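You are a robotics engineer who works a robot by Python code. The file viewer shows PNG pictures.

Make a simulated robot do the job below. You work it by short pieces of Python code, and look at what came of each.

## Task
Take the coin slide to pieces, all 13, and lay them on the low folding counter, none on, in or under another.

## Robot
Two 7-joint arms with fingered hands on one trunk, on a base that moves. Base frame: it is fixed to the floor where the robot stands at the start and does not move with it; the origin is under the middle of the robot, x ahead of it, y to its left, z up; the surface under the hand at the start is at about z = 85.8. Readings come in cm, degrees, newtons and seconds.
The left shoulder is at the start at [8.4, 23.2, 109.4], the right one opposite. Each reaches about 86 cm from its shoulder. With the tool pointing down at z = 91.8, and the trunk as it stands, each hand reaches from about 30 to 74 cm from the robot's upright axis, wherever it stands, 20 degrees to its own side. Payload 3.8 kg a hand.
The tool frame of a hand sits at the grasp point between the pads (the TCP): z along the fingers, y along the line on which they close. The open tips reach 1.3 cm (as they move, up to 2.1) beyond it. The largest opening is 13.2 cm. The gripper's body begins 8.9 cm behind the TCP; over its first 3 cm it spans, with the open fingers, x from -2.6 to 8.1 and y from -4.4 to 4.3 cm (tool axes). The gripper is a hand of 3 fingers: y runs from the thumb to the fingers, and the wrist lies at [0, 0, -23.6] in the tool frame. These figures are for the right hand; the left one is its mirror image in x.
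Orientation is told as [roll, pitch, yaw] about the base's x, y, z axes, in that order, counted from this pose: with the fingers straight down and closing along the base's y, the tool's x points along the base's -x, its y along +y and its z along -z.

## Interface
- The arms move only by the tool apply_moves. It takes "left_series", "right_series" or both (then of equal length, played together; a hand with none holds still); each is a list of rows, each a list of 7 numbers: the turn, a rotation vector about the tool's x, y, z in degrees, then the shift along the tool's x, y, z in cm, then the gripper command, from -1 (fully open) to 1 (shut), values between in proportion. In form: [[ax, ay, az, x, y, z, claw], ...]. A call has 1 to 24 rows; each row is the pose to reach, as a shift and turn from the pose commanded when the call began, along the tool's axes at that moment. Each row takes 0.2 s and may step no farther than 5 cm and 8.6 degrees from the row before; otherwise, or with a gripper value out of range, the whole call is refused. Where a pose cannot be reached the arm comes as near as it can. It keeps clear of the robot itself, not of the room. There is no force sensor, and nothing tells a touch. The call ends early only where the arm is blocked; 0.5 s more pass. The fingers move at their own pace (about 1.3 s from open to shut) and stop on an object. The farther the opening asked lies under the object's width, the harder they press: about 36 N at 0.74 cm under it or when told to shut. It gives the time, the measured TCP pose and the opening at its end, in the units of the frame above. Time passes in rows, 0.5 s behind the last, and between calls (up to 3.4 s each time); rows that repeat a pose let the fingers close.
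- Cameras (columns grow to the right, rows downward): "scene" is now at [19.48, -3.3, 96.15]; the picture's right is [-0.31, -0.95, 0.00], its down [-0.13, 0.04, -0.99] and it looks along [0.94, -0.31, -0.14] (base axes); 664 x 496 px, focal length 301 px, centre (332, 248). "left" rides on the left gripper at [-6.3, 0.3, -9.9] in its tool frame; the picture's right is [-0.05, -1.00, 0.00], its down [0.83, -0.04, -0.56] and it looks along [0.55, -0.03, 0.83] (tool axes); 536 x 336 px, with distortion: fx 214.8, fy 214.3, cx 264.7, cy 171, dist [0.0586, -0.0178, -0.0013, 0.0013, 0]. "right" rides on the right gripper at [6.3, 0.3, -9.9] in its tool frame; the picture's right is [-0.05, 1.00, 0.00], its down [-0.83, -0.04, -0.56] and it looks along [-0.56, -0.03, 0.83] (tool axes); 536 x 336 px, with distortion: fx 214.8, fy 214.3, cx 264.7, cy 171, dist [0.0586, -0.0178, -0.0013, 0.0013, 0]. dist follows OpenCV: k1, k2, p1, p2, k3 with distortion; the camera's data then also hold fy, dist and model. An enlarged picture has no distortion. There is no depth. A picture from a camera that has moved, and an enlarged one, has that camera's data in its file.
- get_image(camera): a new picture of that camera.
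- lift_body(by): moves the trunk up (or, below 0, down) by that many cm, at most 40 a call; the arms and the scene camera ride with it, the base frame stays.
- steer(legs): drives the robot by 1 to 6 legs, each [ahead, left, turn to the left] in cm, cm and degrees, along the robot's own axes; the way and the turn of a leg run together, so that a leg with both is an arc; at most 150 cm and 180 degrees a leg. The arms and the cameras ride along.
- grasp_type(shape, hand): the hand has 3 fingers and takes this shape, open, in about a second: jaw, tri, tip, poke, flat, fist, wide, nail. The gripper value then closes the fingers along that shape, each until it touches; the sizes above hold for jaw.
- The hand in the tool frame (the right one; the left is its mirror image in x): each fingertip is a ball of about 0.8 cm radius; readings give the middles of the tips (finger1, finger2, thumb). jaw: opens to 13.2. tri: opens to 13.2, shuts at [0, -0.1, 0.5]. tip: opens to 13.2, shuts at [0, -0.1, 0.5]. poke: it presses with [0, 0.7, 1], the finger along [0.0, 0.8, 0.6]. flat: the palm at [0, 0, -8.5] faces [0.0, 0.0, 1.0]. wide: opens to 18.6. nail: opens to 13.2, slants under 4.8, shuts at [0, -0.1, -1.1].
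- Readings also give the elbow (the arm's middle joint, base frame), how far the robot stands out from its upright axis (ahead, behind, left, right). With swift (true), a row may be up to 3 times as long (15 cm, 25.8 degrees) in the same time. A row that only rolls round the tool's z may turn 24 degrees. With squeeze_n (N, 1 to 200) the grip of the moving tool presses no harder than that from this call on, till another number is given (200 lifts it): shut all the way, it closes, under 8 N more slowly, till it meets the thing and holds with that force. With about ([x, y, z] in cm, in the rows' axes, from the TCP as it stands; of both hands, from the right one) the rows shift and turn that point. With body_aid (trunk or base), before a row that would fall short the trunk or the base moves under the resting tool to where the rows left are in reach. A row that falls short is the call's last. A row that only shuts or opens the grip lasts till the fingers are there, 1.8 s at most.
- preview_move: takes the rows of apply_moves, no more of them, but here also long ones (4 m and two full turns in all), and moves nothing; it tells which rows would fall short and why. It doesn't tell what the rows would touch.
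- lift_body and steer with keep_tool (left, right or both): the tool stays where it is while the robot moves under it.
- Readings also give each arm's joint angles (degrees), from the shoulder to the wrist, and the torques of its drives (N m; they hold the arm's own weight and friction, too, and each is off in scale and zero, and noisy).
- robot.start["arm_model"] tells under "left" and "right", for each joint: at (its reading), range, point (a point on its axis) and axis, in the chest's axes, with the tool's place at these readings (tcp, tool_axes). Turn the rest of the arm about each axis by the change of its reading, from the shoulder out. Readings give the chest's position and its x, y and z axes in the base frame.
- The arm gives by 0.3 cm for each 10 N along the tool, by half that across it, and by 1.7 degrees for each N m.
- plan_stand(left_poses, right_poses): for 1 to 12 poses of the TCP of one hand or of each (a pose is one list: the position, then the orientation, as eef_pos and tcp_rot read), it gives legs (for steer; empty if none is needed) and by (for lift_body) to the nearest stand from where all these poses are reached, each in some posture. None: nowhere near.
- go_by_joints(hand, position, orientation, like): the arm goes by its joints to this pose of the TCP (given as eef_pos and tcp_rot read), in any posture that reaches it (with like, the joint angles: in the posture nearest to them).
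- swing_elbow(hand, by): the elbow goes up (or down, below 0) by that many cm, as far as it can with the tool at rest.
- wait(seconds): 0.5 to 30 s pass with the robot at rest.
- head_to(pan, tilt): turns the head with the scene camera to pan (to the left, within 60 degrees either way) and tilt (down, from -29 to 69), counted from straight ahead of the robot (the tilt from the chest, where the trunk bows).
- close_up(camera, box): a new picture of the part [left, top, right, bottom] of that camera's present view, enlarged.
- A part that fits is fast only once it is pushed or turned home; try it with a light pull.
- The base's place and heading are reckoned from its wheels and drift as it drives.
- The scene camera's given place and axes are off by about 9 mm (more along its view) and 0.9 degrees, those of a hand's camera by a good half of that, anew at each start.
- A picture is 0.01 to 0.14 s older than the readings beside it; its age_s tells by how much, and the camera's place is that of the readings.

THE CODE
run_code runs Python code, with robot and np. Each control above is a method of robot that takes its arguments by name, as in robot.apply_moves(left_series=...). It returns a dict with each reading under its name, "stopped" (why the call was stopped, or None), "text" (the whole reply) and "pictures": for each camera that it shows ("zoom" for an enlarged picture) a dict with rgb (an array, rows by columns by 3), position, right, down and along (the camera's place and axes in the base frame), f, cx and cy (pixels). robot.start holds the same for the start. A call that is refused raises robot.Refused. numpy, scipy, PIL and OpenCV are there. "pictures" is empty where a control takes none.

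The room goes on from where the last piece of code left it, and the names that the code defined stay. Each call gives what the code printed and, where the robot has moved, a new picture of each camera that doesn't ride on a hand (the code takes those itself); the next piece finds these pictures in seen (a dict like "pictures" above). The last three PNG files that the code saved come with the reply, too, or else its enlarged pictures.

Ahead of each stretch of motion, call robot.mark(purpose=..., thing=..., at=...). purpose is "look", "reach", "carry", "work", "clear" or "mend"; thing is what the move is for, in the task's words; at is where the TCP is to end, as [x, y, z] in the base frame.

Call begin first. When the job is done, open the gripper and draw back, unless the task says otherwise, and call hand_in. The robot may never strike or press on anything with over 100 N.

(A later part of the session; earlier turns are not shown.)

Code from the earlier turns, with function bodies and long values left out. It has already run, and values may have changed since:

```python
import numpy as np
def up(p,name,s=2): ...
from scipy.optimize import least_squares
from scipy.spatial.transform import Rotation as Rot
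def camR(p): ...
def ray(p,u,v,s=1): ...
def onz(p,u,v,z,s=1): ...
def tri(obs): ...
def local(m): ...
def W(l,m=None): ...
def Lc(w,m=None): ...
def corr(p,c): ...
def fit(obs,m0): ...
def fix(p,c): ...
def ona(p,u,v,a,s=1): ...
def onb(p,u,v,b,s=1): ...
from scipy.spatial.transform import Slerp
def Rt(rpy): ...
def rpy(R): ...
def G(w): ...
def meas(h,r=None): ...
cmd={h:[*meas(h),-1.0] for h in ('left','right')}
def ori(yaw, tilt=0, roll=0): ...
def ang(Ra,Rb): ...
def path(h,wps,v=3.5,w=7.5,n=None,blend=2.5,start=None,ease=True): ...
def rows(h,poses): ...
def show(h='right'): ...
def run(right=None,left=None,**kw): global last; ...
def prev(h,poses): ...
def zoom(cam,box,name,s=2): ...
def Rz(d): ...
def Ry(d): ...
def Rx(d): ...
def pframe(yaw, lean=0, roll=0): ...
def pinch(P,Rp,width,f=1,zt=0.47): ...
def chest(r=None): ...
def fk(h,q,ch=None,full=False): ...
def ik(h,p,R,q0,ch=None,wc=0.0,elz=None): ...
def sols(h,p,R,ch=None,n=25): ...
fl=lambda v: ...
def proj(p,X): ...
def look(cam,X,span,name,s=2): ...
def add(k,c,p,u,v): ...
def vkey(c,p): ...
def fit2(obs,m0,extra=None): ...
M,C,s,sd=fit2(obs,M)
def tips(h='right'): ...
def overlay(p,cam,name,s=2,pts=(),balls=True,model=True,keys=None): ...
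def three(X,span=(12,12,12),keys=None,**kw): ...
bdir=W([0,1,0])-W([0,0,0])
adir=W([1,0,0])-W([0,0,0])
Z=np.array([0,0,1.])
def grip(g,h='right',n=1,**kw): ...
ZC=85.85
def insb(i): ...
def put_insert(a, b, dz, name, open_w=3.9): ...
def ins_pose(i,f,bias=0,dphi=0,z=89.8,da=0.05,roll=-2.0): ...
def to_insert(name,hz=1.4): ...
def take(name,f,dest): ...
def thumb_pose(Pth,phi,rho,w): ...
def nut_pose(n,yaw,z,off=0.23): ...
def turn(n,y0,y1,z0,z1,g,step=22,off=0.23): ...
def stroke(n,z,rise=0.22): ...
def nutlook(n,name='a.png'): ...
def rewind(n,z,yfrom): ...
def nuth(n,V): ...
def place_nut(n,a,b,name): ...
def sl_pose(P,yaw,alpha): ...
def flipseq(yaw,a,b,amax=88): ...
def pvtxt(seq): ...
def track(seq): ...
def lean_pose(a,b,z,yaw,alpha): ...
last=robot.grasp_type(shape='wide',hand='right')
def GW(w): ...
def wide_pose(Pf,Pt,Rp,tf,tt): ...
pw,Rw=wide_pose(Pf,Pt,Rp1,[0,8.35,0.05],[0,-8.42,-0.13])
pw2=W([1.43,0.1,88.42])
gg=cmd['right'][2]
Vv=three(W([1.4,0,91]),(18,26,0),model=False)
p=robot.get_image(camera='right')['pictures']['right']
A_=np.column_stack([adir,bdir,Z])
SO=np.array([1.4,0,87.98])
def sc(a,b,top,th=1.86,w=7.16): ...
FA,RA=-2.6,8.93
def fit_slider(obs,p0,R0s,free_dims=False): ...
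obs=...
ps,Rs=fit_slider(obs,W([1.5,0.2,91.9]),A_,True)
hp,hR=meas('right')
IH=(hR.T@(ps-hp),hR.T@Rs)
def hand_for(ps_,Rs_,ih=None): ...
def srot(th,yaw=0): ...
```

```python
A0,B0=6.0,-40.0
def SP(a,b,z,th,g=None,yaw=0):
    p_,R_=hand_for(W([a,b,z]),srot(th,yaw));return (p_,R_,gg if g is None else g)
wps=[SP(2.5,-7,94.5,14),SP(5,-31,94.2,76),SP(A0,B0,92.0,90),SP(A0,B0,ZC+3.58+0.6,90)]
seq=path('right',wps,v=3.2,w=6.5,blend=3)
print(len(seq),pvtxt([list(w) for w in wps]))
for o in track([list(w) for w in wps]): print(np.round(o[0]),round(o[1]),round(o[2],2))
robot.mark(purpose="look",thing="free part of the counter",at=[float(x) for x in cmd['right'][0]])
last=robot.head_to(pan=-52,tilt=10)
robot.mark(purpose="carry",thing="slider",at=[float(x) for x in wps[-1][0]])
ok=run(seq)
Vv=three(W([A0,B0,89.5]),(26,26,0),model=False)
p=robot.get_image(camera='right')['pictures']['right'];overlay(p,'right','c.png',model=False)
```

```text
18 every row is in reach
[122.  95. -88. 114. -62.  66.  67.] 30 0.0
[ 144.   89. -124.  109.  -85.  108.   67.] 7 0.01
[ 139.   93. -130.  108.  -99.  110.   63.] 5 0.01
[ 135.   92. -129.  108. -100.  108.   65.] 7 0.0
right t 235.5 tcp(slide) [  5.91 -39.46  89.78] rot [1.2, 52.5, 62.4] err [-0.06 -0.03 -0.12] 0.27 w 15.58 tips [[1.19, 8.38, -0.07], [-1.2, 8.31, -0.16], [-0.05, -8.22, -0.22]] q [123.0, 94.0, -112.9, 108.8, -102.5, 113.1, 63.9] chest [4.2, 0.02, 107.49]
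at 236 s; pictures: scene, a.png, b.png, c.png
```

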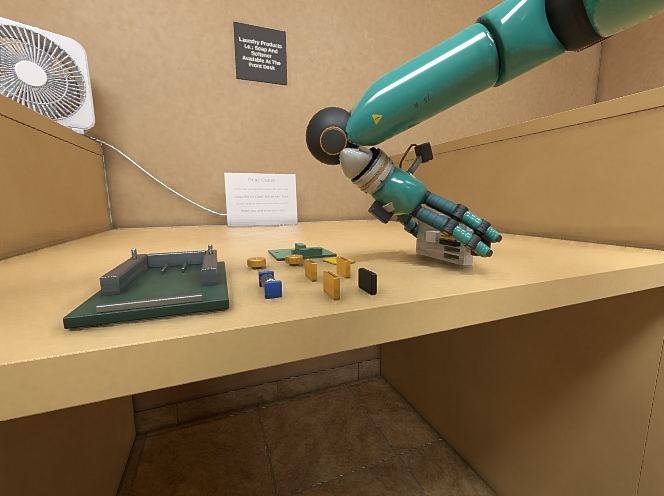

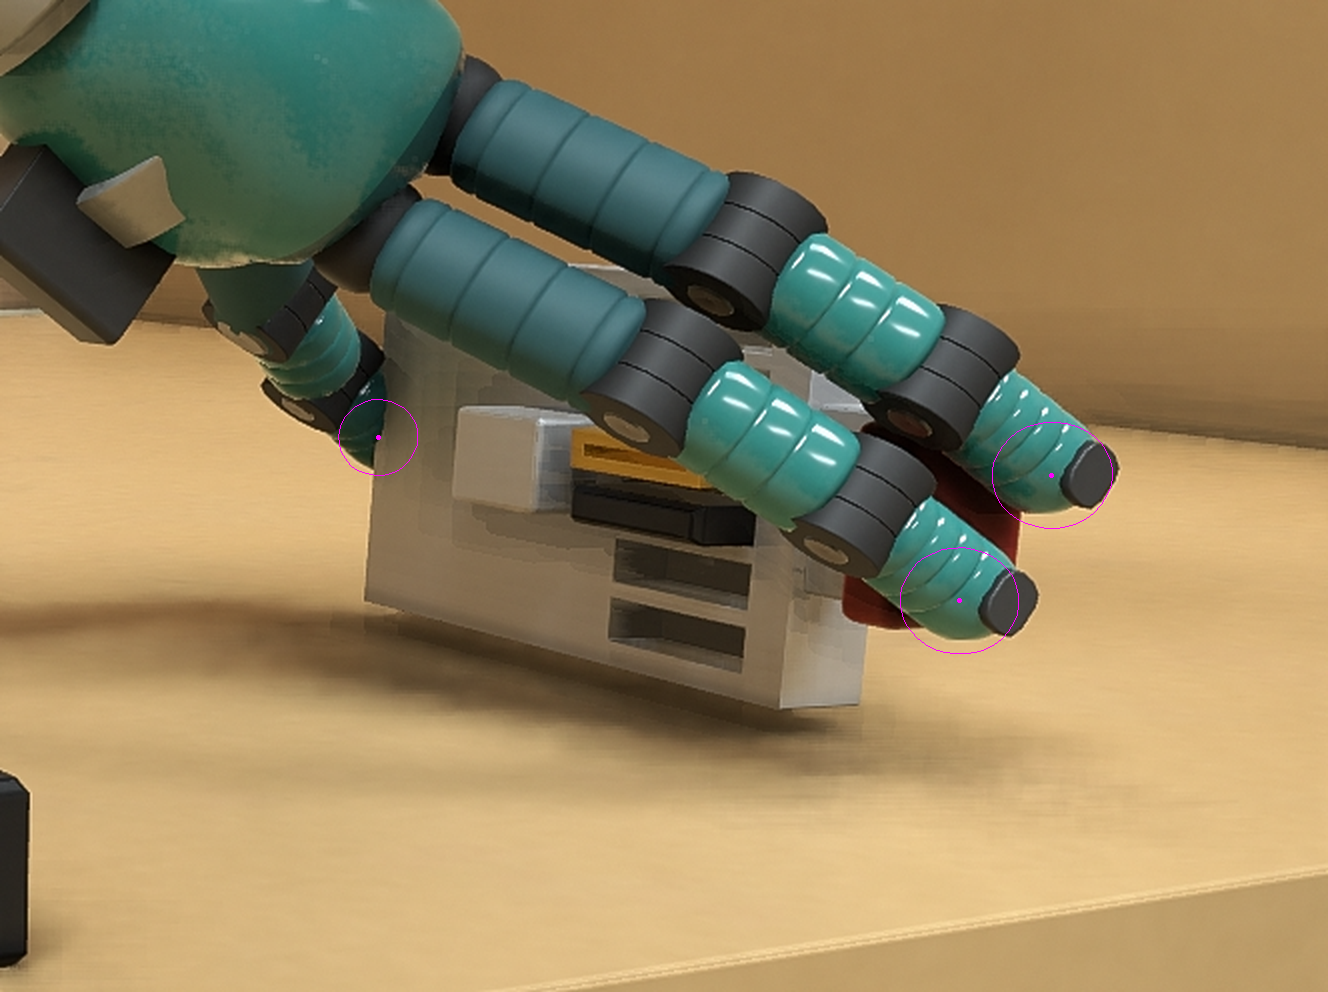

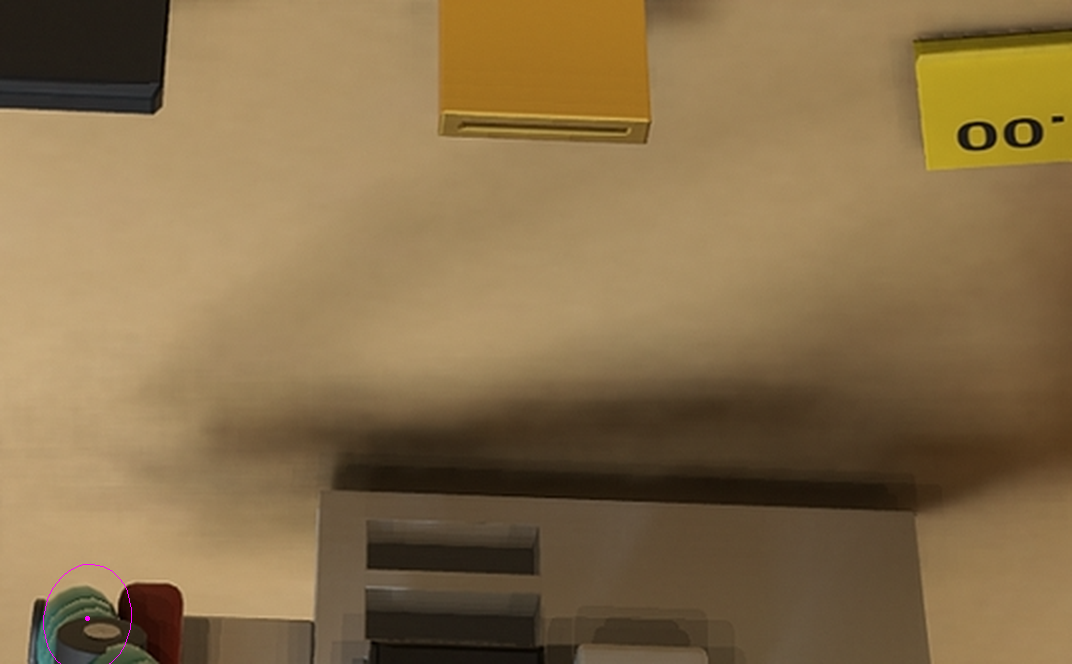

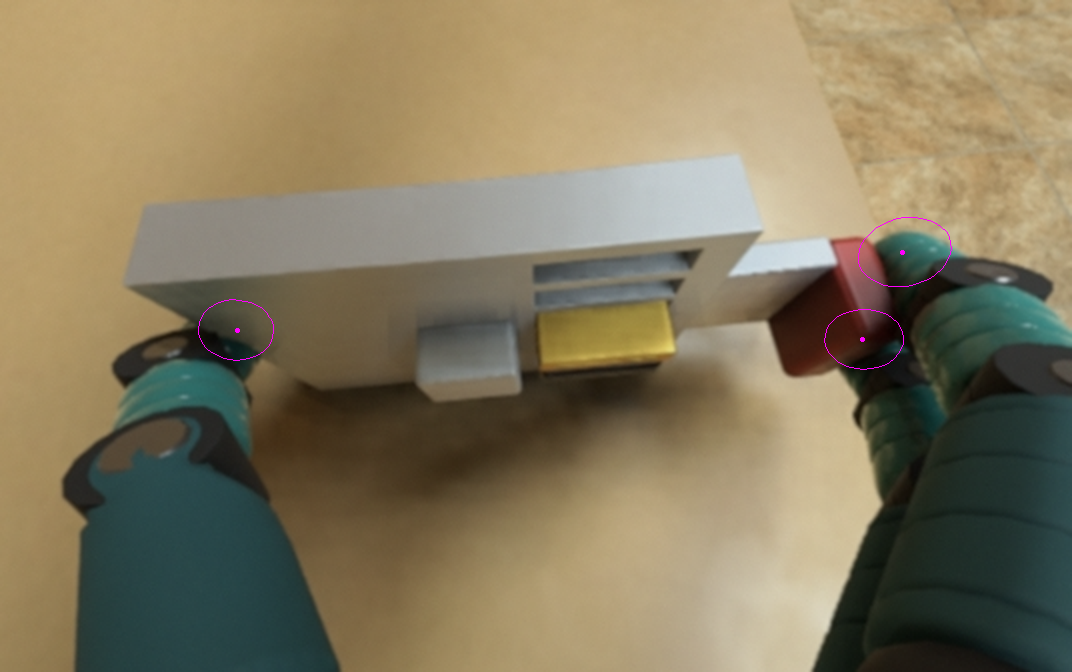

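```python
obsR=(fix(p,C['R']),2,[((FA,-1,1),(762,231)),((RA,-1,1),(125,285)),((FA,-1,0),(739,155)),((RA,-1,0),(145,206)),((RA,1,1),(318,388))])
obsL=(fix(Vv['left'],C['L']),2,[((FA,1,1),(320,490)),((RA,1,1),(915,511))])
obsS=(fix(Vv['scene'],C['S']),2,[((RA,1,1),(365,600)),((FA,1,1),(779,709)),((FA,1,0),(860,704))])
hp,hR=meas('right')
p_pred,R_pred=hp+hR@IH[0],hR@IH[1]
print('pred',Lc(p_pred),np.degrees(Rot.from_matrix(A_.T@R_pred@srot(90).T@A_).as_rotvec()))
for ob in ([obsR],[obsR,obsL],[obsR,obsL,obsS]):
    ps,Rs=fit_slider(ob,p_pred,R_pred,True)
    print(Lc(ps),np.degrees(Rot.from_matrix(A_.T@Rs@srot(90).T@A_).as_rotvec()))
# the same for the picture before, right camera alone
ps0,Rs0=fit_slider([obs[2]],W([1.5,0.2,91.9]),A_,True);print('before, right cam alone',Lc(ps0),np.degrees(Rot.from_matrix(A_.T@Rs0).as_rotvec()))
```

```text
pred [  5.96 -40.05  89.91] [-0.01  0.04  0.27]
rms 0.014 max 0.02 dims [-0.12 -0.11]
[  6.07 -39.97  89.82] [ 2.19 -0.69  0.39]
rms 0.077 max 0.17 dims [-0.13 -0.31]
[  6.01 -39.92  90.  ] [ 2.37  0.2  -0.01]
rms 0.084 max 0.17 dims [-0.13 -0.23]
[  6.   -40.03  89.93] [ 1.1  -0.26  0.5 ]
rms 0.016 max 0.02 dims [-0.12  0.3 ]
before, right cam alone [ 1.5   0.29 91.79] [-2.39  0.72 -0.05]
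at 236 s; pictures: none, as the robot has not moved
```

```python
p0,R0_,_=cmd['right']
dz=lambda d:p0+np.array([0,0,d])
ok=run([[dz(-0.3),R0_,gg],[dz(-0.52),R0_,gg],[dz(-0.62),R0_,gg],[dz(-0.64),R0_,gg]])
print(last['right_joint torques'])
Vv=three(W([A0,B0,88]),(20,0,0),model=False)
```

```text
right t 236.5 tcp(slide) [  5.89 -39.35  89.31] rot [1.2, 52.6, 62.4] err [-0.03  0.08  0.05] 0.29 w 15.58 tips [[1.19, 8.38, -0.07], [-1.2, 8.31, -0.16], [-0.05, -8.22, -0.22]] q [125.0, 93.3, -116.3, 108.5, -101.9, 111.6, 64.5] chest [4.19, 0.04, 107.46]
[12.11, 0.41, 7.55, -1.6, -0.96, 0.79, 0.11]
at 237 s; pictures: scene, a.png
```

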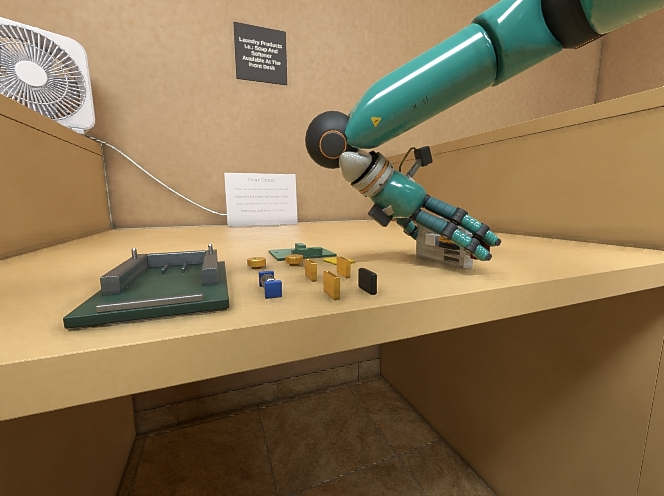

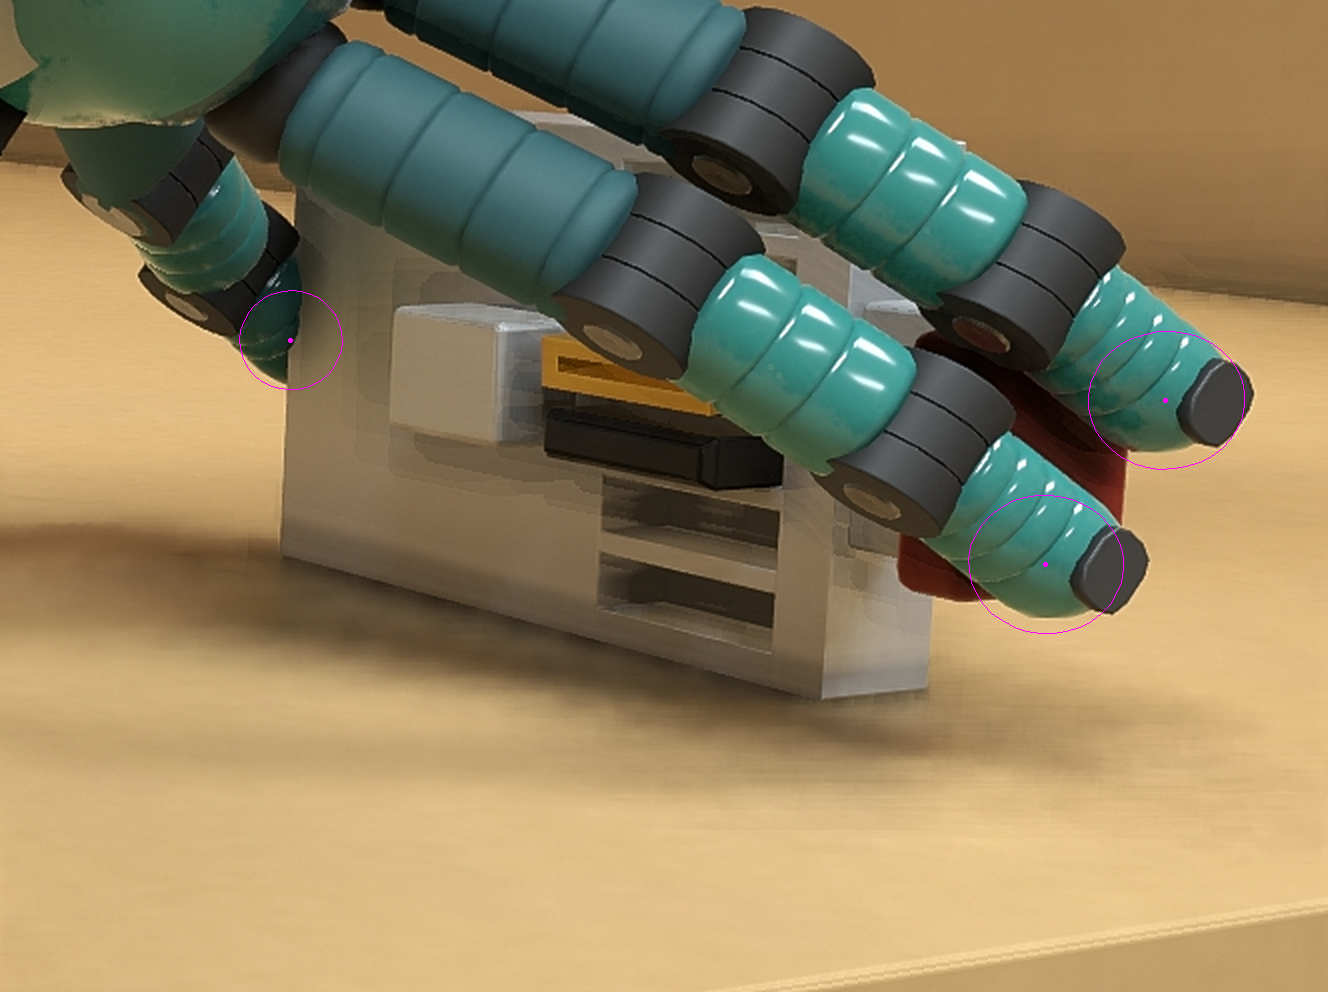

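```python
hp,hR=meas('right')
TQ_touch=np.array(last['right_joint torques'])
robot.mark(purpose="reach",thing="slider",at=[float(x) for x in W([A0,B0+0.6,89.4])])
p0,R0_,_=cmd['right']
ok=run([[p0,R0_,GW(w)] for w in (14.6,15.2,15.6,16.0,16.6,17.4)])
Vv=three(W([A0,B0,89]),(22,0,0),model=False)
p=robot.get_image(camera='right')['pictures']['right'];overlay(p,'right','c.png',model=False)
```

```text
right t 238.4 tcp(slide) [  5.97 -39.29  89.26] rot [1.0, 52.5, 62.3] err [0.07 0.1  0.  ] 0.34 w 17.4 tips [[1.12, 9.53, -0.83], [-1.23, 9.59, -0.86], [-0.06, -9.55, -1.04]] q [124.9, 93.2, -116.3, 108.6, -102.0, 111.4, 64.7] chest [4.18, 0.05, 107.46]
at 238 s; pictures: scene, a.png, c.png
```

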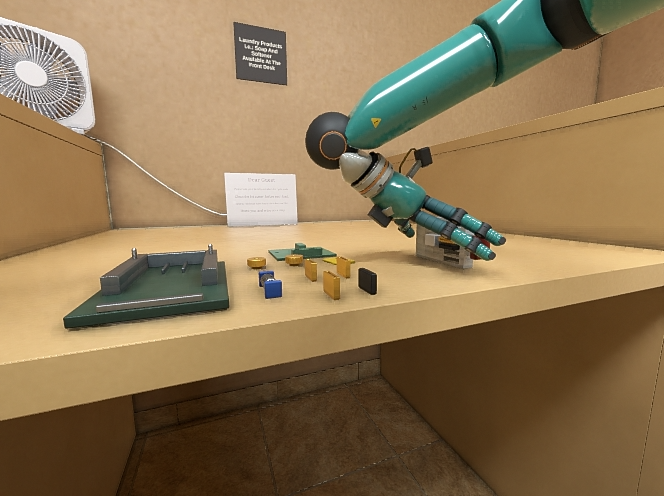

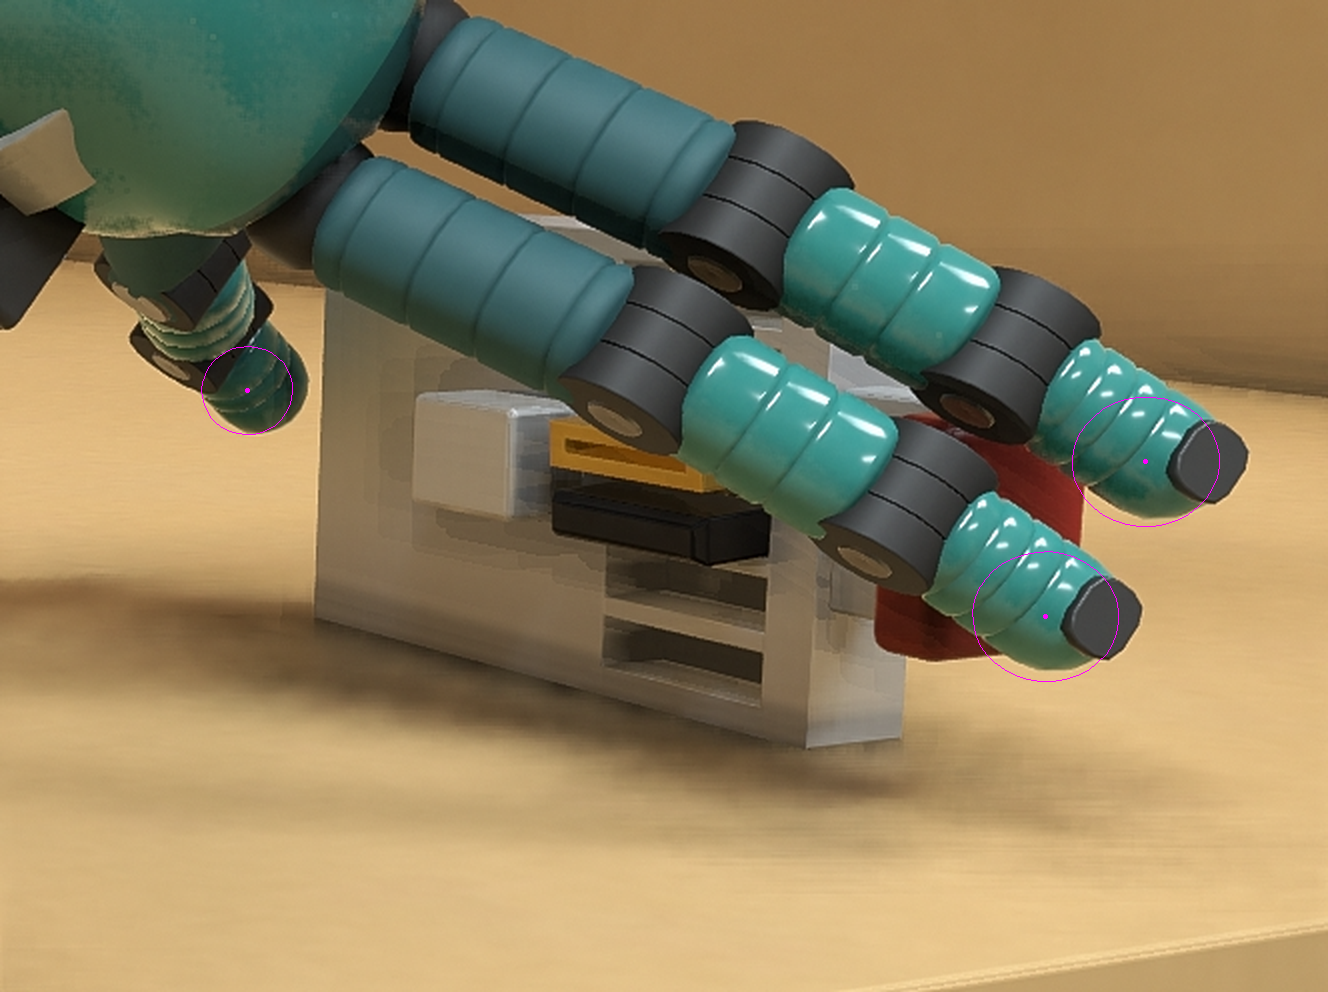

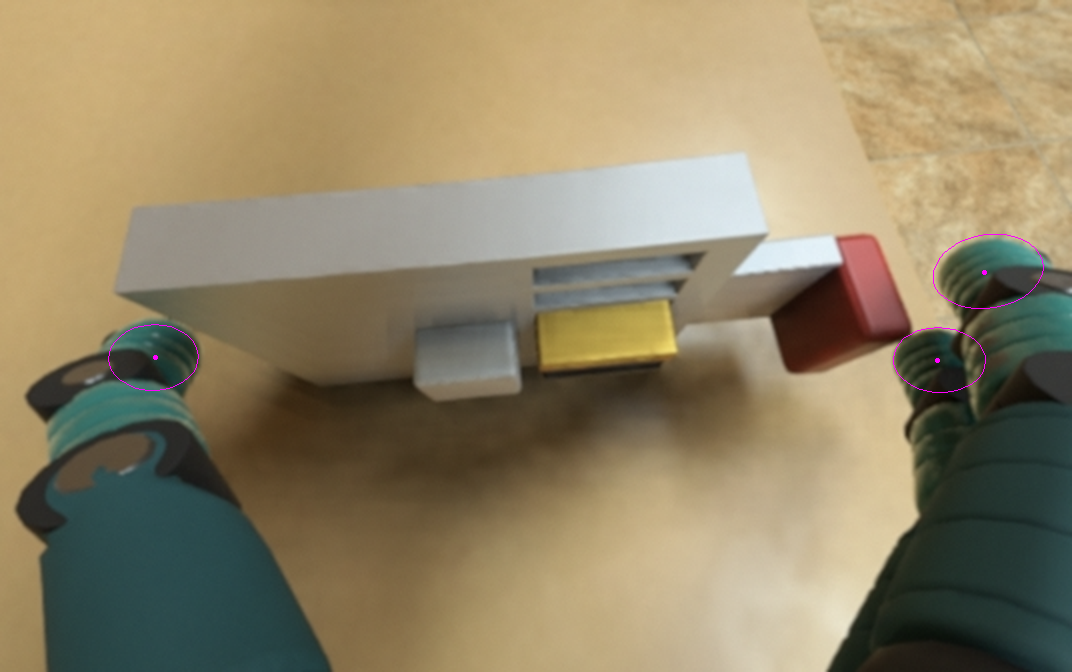

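```python
def fit_stand(obs,x0,th_=90,thk=1.76,wd=7.16):
    def res(x):
        Rr=srot(th_,x[3]);e=[]
        for q,s,pts in obs:
            for k,uv in pts:
                l=sc(*k,thk,wd) if isinstance(k,tuple) else np.array(k)-SO
                X=W(x[:3])+Rr@l;d=np.linalg.norm(X-q['position'])
                e+=list((((proj(q,X)+0.5)*s-0.5)-uv)/s/q['f']*d)
        return np.array(e)
    s=least_squares(res,x0);print('rms',np.sqrt(np.mean(s.fun**2)).round(3),s.x);return s.x
obsR=(fix(p,C['R']),2,[((FA,-1,1),(766,233)),((RA,-1,1),(116,292)),((FA,-1,0),(744,153)),((RA,-1,0),(133,209)),((RA,1,1),(318,384))])
xs=fit_stand([obsR],[6,-40,89.43,0])
obsS=(fix(Vv['scene'],C['S']),2,[((RA,1,1),(315,618)),((FA,1,1),(806,748)),((FA,1,0),(900,738))])
fit_stand([obsR,obsS],[6,-40,89.43,0])
ps=W([xs[0],xs[1],ZC+3.58]);Rs=srot(90,xs[3])
Pf=ps+Rs@np.array([-7.6-0.72,0,1.27]);Pt=ps+Rs@np.array([7.53+0.72,0,0.2])
pw,Rw=wide_pose(Pf,Pt,pframe(90,52),[0,8.3,-0.16],[0,-8.3,-0.16])
print(Lc(pw),Lc(cmd['right'][0]),ang(Rw,cmd['right'][1]))
Rm=Slerp([0,1],Rot.from_matrix([cmd['right'][1],Rw]))(0.5).as_matrix()
wps=[((pw+cmd['right'][0])/2+np.array([0,0,0.6]),Rm,-1),(pw,Rw,GW(17.2))]
print(pvtxt([list(w) for w in wps]))
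for o in track([list(w) for w in wps]): print(np.round(o[0]),round(o[1]),round(o[2],2),o[3])
```

```text
rms 0.029 [  6.08 -39.95  89.35   0.14]
rms 0.078 [  6.05 -39.98  89.4    0.38]
[  6.05 -39.09  89.33] [  5.96 -39.41  89.26] 104.49735458732017
every row is in reach
[ 137.  122. -113.  104.  -81.   88.   36.] 25 0.0 [-20.58 -52.55 114.43]
[ 137.  129. -133.   79.  -25.   78.  -12.] 14 0.01 [-23.63 -54.06 112.11]
at 238 s; pictures: scene
```

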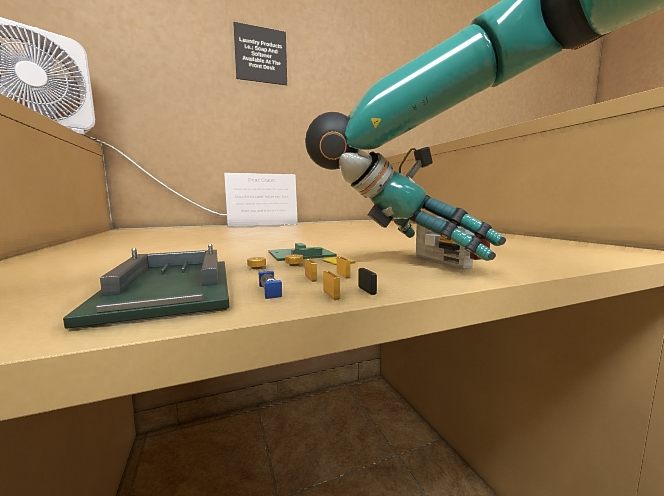

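```python
seq=path('right',wps,v=2,w=7.5)
for i,s_ in enumerate(seq): s_[2]=-1 if 0<i<len(seq)-3 else (GW(18.0) if i<len(seq)-1 else GW(17.3))
ok=run(seq)
print([Lc(t) for t in tips()])
Vv=three(W([A0,B0,89]),(22,0,0),model=False)
Vv['left']=look('left',W([A0,B0,89.4]),26,'b.png');overlay(Vv['left'],'left','b.png',model=False)
p=robot.get_image(camera='right')['pictures']['right'];overlay(p,'right','c.png',model=False)
```

```text
right t 242.1 tcp(slide) [  6.2  -38.97  89.36] rot [-0.2, -51.9, 61.3] err [0.19 0.04 0.03] 0.17 w 16.82 tips [[1.17, 8.88, -0.42], [-1.16, 8.98, -0.46], [-0.06, -8.91, -0.68]] q [144.0, 130.3, -135.6, 78.4, -29.3, 78.8, -9.7] chest [3.96, -0.1, 107.66]
[array([ -2.73, -39.48,  88.68]), array([ -2.74, -38.07,  90.54]), array([ 15.06, -40.01,  89.85])]
at 242 s; pictures: scene, a.png, b.png, c.png
```

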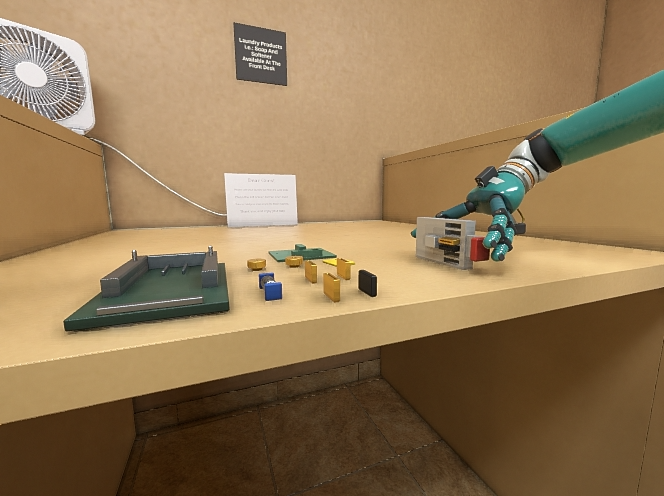

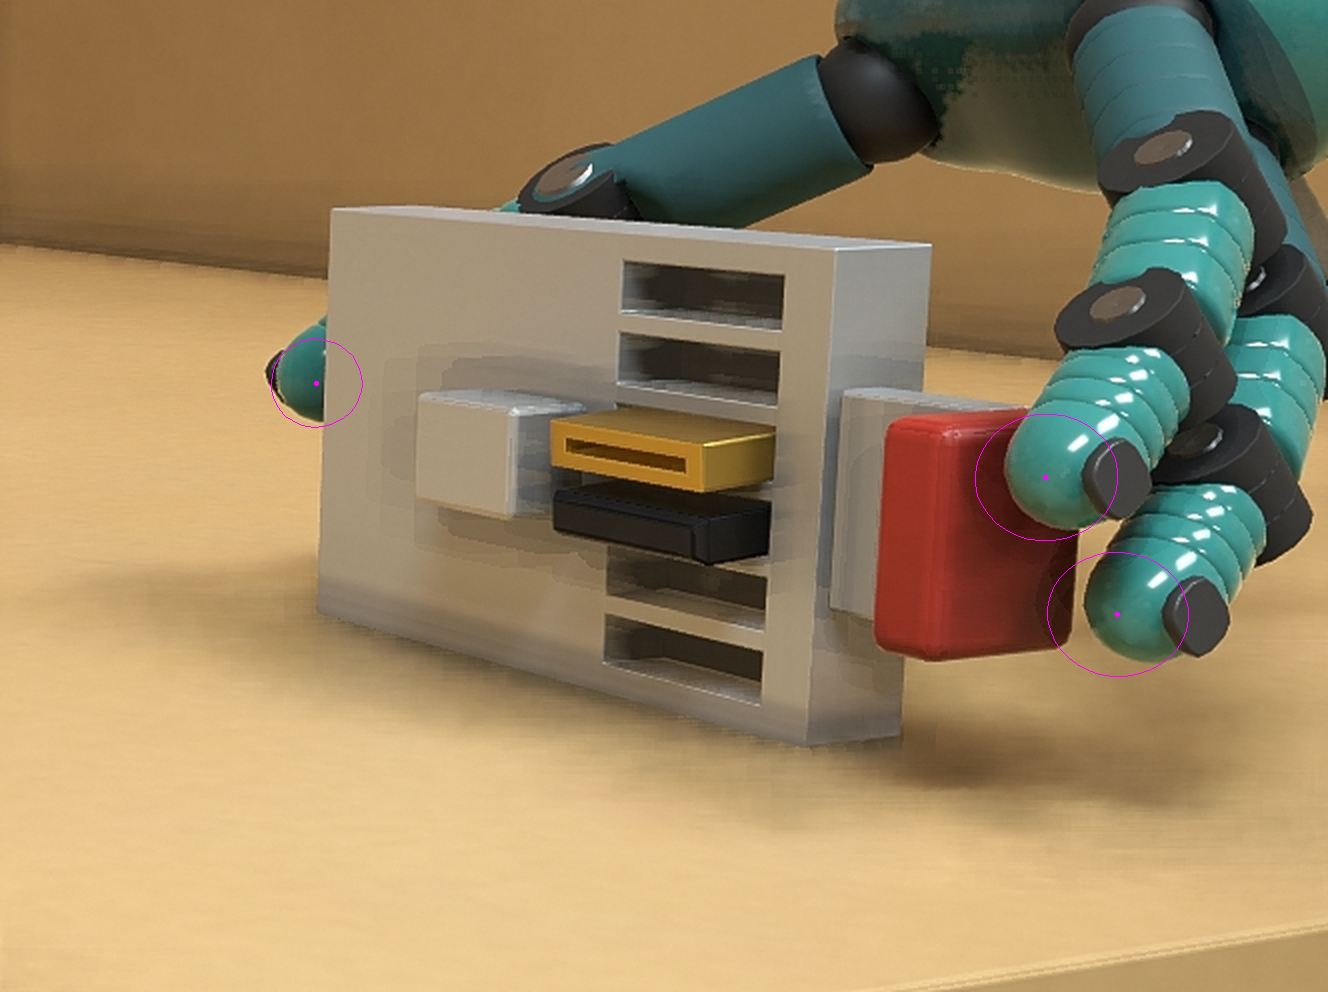

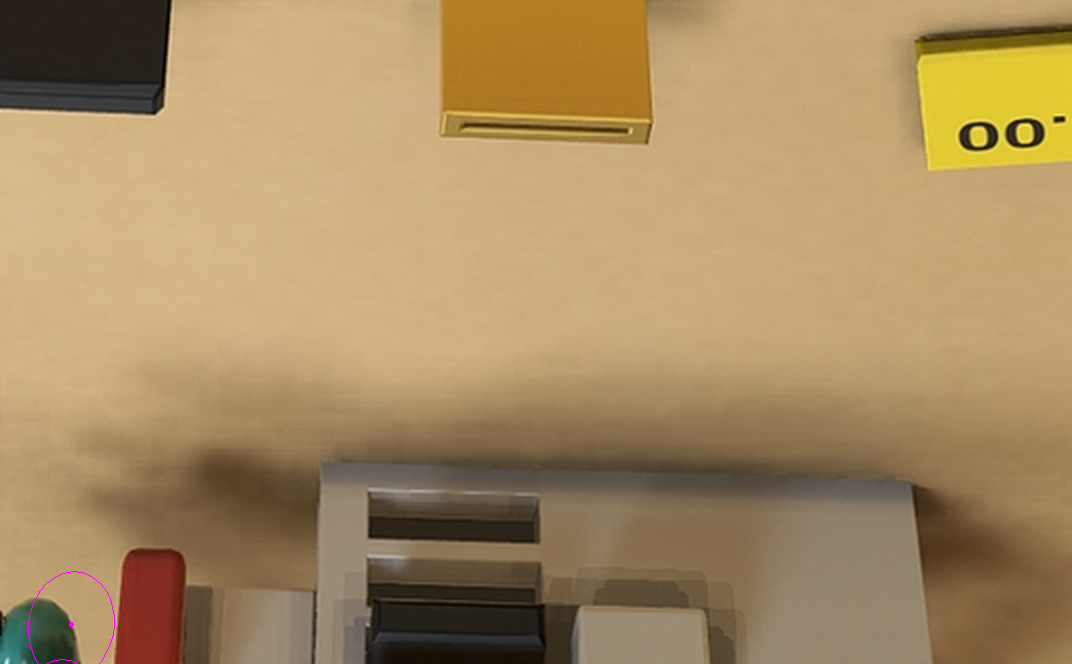

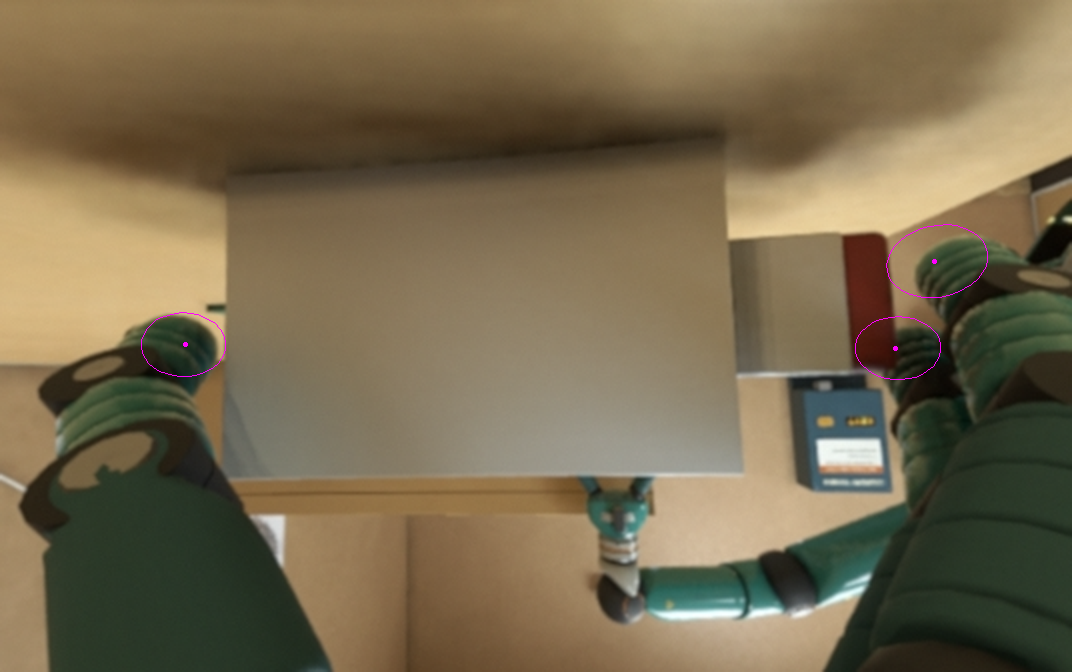

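```python
obsR=(fix(p,C['R']),2,[((RA,1,0),(227,175)),((FA,1,0),(723,137)),((FA,-1,0),(743,473)),((RA,-1,0),(222,478))])
xs2=fit_stand([obsR],[6,-40,89.43,0])
obsS=(fix(Vv['scene'],C['S']),2,[((RA,-1,1),(331,210)),((FA,-1,1),(835,249)),((FA,-1,0),(932,244)),((FA,1,1),(806,745)),((FA,1,0),(900,736)),((RA,1,1),(318,612))])
xs3=fit_stand([obsS],[6,-40,89.43,0])
fit_stand([obsR,obsS],[6,-40,89.43,0])
hp,hR=meas('right')
for x in (xs,xs2):
    ps_=W(x[:3]);Rs_=srot(90,x[3])
    print('tips at contact, in the slider frame',[ (Rs_.T@(hp+hR@np.array(t)-ps_)).round(2) for t in ([1.2,8.3,-0.16],[-1.2,8.3,-0.16],[0,-8.3,-0.16])])
# scene camera: ball centres at their likely a, relative to the slider as that camera sees it
ps_=W(xs3[:3]);Rs_=srot(90,xs3[3])
for uv in ((1068,468),(1145,603)):
    for aa in (-9.0,-9.3):
        X=W(ona(obsS[0],*uv,xs3[0]+aa,2));print(uv,(Rs_.T@(X-ps_)).round(2))
for uv in ((931,424),(1078,420),(936,660),(1070,645)):
    X=W(ona(obsS[0],*uv,xs3[0]-7.55,2));print('handle',uv,(Rs_.T@(X-ps_)).round(2))
```

```text
rms 0.031 [  5.99 -39.78  89.45  -0.04]
rms 0.012 [  6.08 -40.11  89.51   0.22]
rms 0.073 [  5.95 -39.91  89.51   0.29]
tips at contact, in the slider frame [array([-8.21,  0.85,  0.64]), array([-8.12, -1.04,  2.12]), array([ 8.4 , -0.13,  0.33])]
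tips at contact, in the slider frame [array([-8.13,  0.96,  0.44]), array([-8.04, -0.93,  1.92]), array([ 8.48, -0.03,  0.18])]
(1068, 468) [-8.99 -1.16  1.91]
(1068, 468) [-9.29 -1.22  2.24]
(1145, 603) [-9.    0.67  0.42]
(1145, 603) [-9.3   0.6   0.77]
handle (931, 424) [-7.54 -1.59  2.68]
handle (1078, 420) [-7.55 -1.52  0.16]
handle (936, 660) [-7.54  1.54  2.33]
handle (1070, 645) [-7.55  1.52  0.01]
at 242 s; pictures: none, as the robot has not moved
```

```python
pw2=pw-0.12*adir+np.array([0,0,0.03])
ok=run([[pw2,Rw,GW(w)] for w in (16.5,15.8,15.0,14.2,13.5,13.5)],squeeze_n=25)
gg=cmd['right'][2]
print([Lc(t) for t in tips()],last['right_joint torques'])
Vv=three(W([A0,B0,89]),(22,0,0),model=False)
p=robot.get_image(camera='right')['pictures']['right'];overlay(p,'right','c.png',model=False)
```

```text
right t 244.0 tcp(slide) [  6.   -39.12  89.45] rot [-0.2, -51.8, 61.3] err [ 0.05 -0.06  0.09] 0.24 w 15.9 tips [[1.12, 8.2, -0.17], [-1.23, 8.39, -0.16], [0.01, -8.43, -0.28]] q [143.7, 130.6, -135.0, 78.7, -29.6, 78.9, -9.5] chest [3.96, -0.1, 107.66]
[array([ -2.23, -39.44,  88.66]), array([ -2.33, -37.97,  90.5 ]), array([ 14.4 , -39.86,  89.63])] [1.09, -5.44, 7.29, 0.07, 0.37, 0.68, 0.12]
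at 244 s; pictures: scene, a.png, c.png
```

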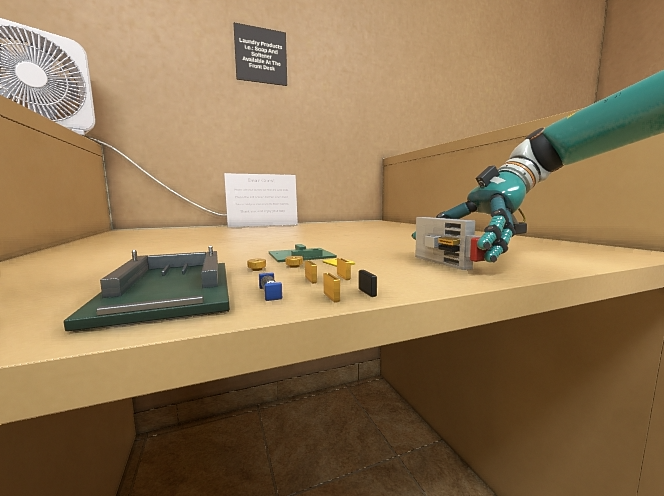

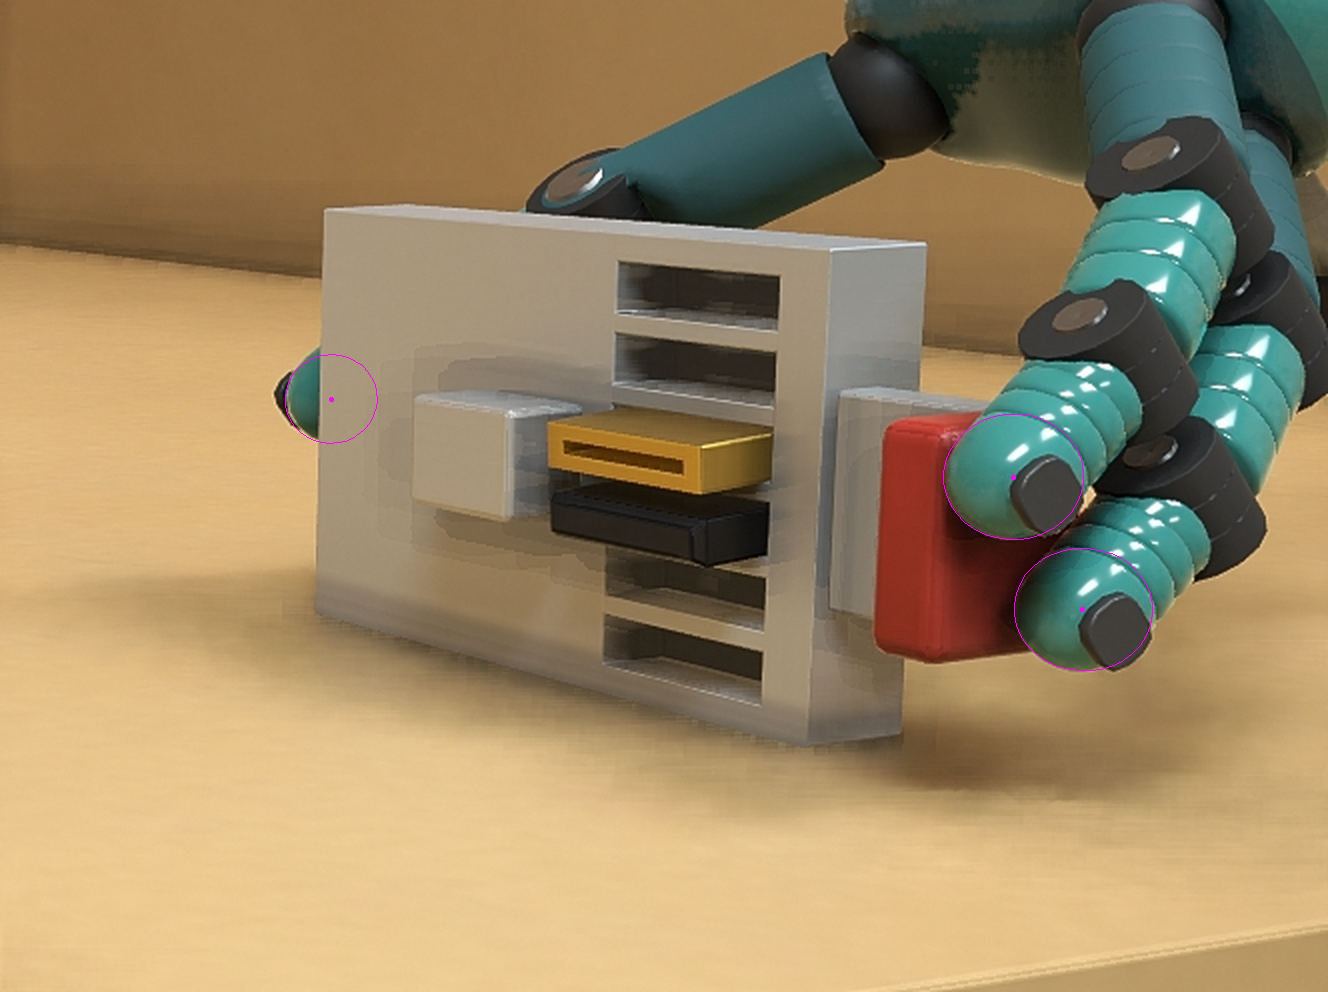

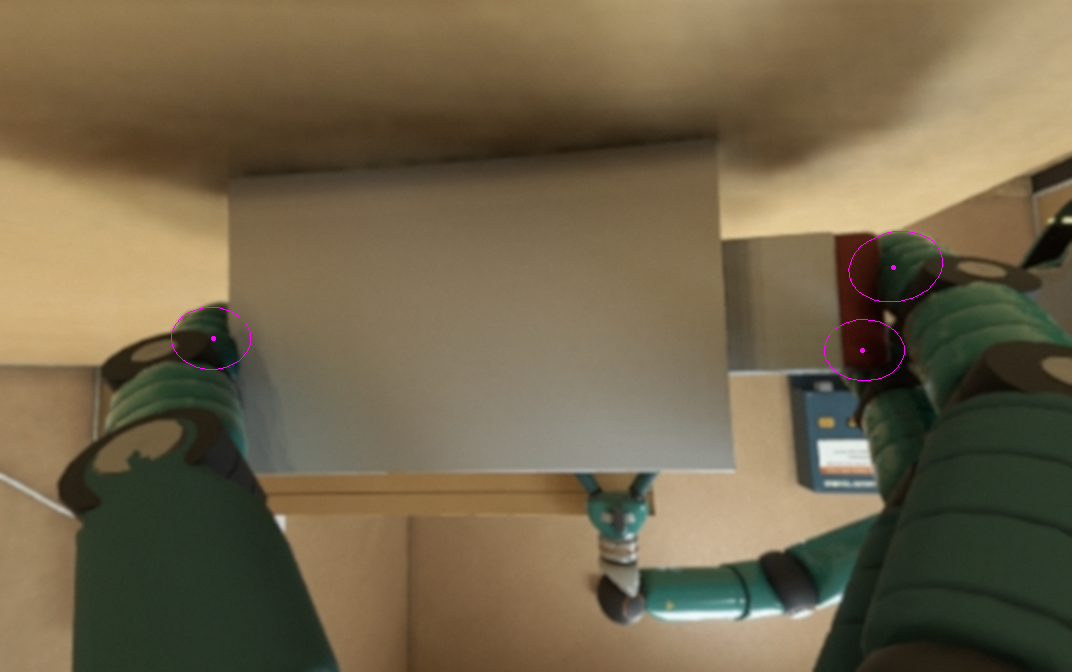

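```python
obsR=(fix(p,C['R']),2,[((RA,1,0),(229,178)),((FA,1,0),(716,139)),((FA,-1,0),(735,470))])
xs2=fit_stand([obsR],[6,-40,89.43,0])
hp,hR=meas('right')
a1,b1=6.03,-39.88
IH=(hR.T@(W([a1,b1,ZC+3.58])-hp),hR.T@srot(90.5,0.1))
def Hof(th,c=0.15):
    s_,c_=np.sin(np.radians(th)),np.cos(np.radians(th))
    H=max(3.58*s_-0.93*c_+c,1.35*s_-2.25*c_+0.25+c*0.7,0.8*s_-2.3*c_+0.1+c)
    if th>150:H=max(H,-3.13*c_-0.2*s_)
    return H
def rollpose(th,dz=0.08,db=0):
    return list(SP(a1,b1+3.0*(1-np.sin(np.radians(th)))+db,ZC+Hof(th)+dz,th))
print([(t,round(Hof(t),2)) for t in range(90,181,10)])
robot.mark(purpose="work",thing="coin inserts in the slider",at=[float(x) for x in rollpose(180)[0]])
print(pvtxt([rollpose(t) for t in (100,120,140,160,180)]))
seq=[rollpose(t,dz=d) for t,d in ((91,0.1),(95,0.15),(101,0.15),(108,0.12),(115,0.1),(122,0.08),(128,0.08),(132,0.08),(135,0.08))]
ok=run(seq)
Vv=three(W([A0,B0+1,88.5]),(22,0,0),model=False)
p=robot.get_image(camera='right')['pictures']['right'];overlay(p,'right','c.png',model=False)
```

```text
rms 0.029 [  5.88 -39.79  89.39   0.26]
[(90, np.float64(3.73)), (100, np.float64(3.84)), (110, np.float64(3.83)), (120, np.float64(3.72)), (130, np.float64(3.49)), (140, np.float64(3.16)), (150, np.float64(2.98)), (160, np.float64(2.93)), (170, np.float64(3.05)), (180, np.float64(3.13))]
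every row is in reach
right t 246.3 tcp(slide) [  6.05 -38.29  88.59] rot [-2.8, -7.1, 62.4] err [ 0.11  0.12 -0.16] 0.32 w 15.79 tips [[1.18, 8.23, 0.01], [-1.23, 8.39, -0.16], [0.02, -8.35, -0.18]] q [124.5, 125.0, -105.6, 105.5, -74.3, 76.6, 31.0] chest [4.12, 0.04, 107.58]
at 246 s; pictures: scene, a.png, c.png
```

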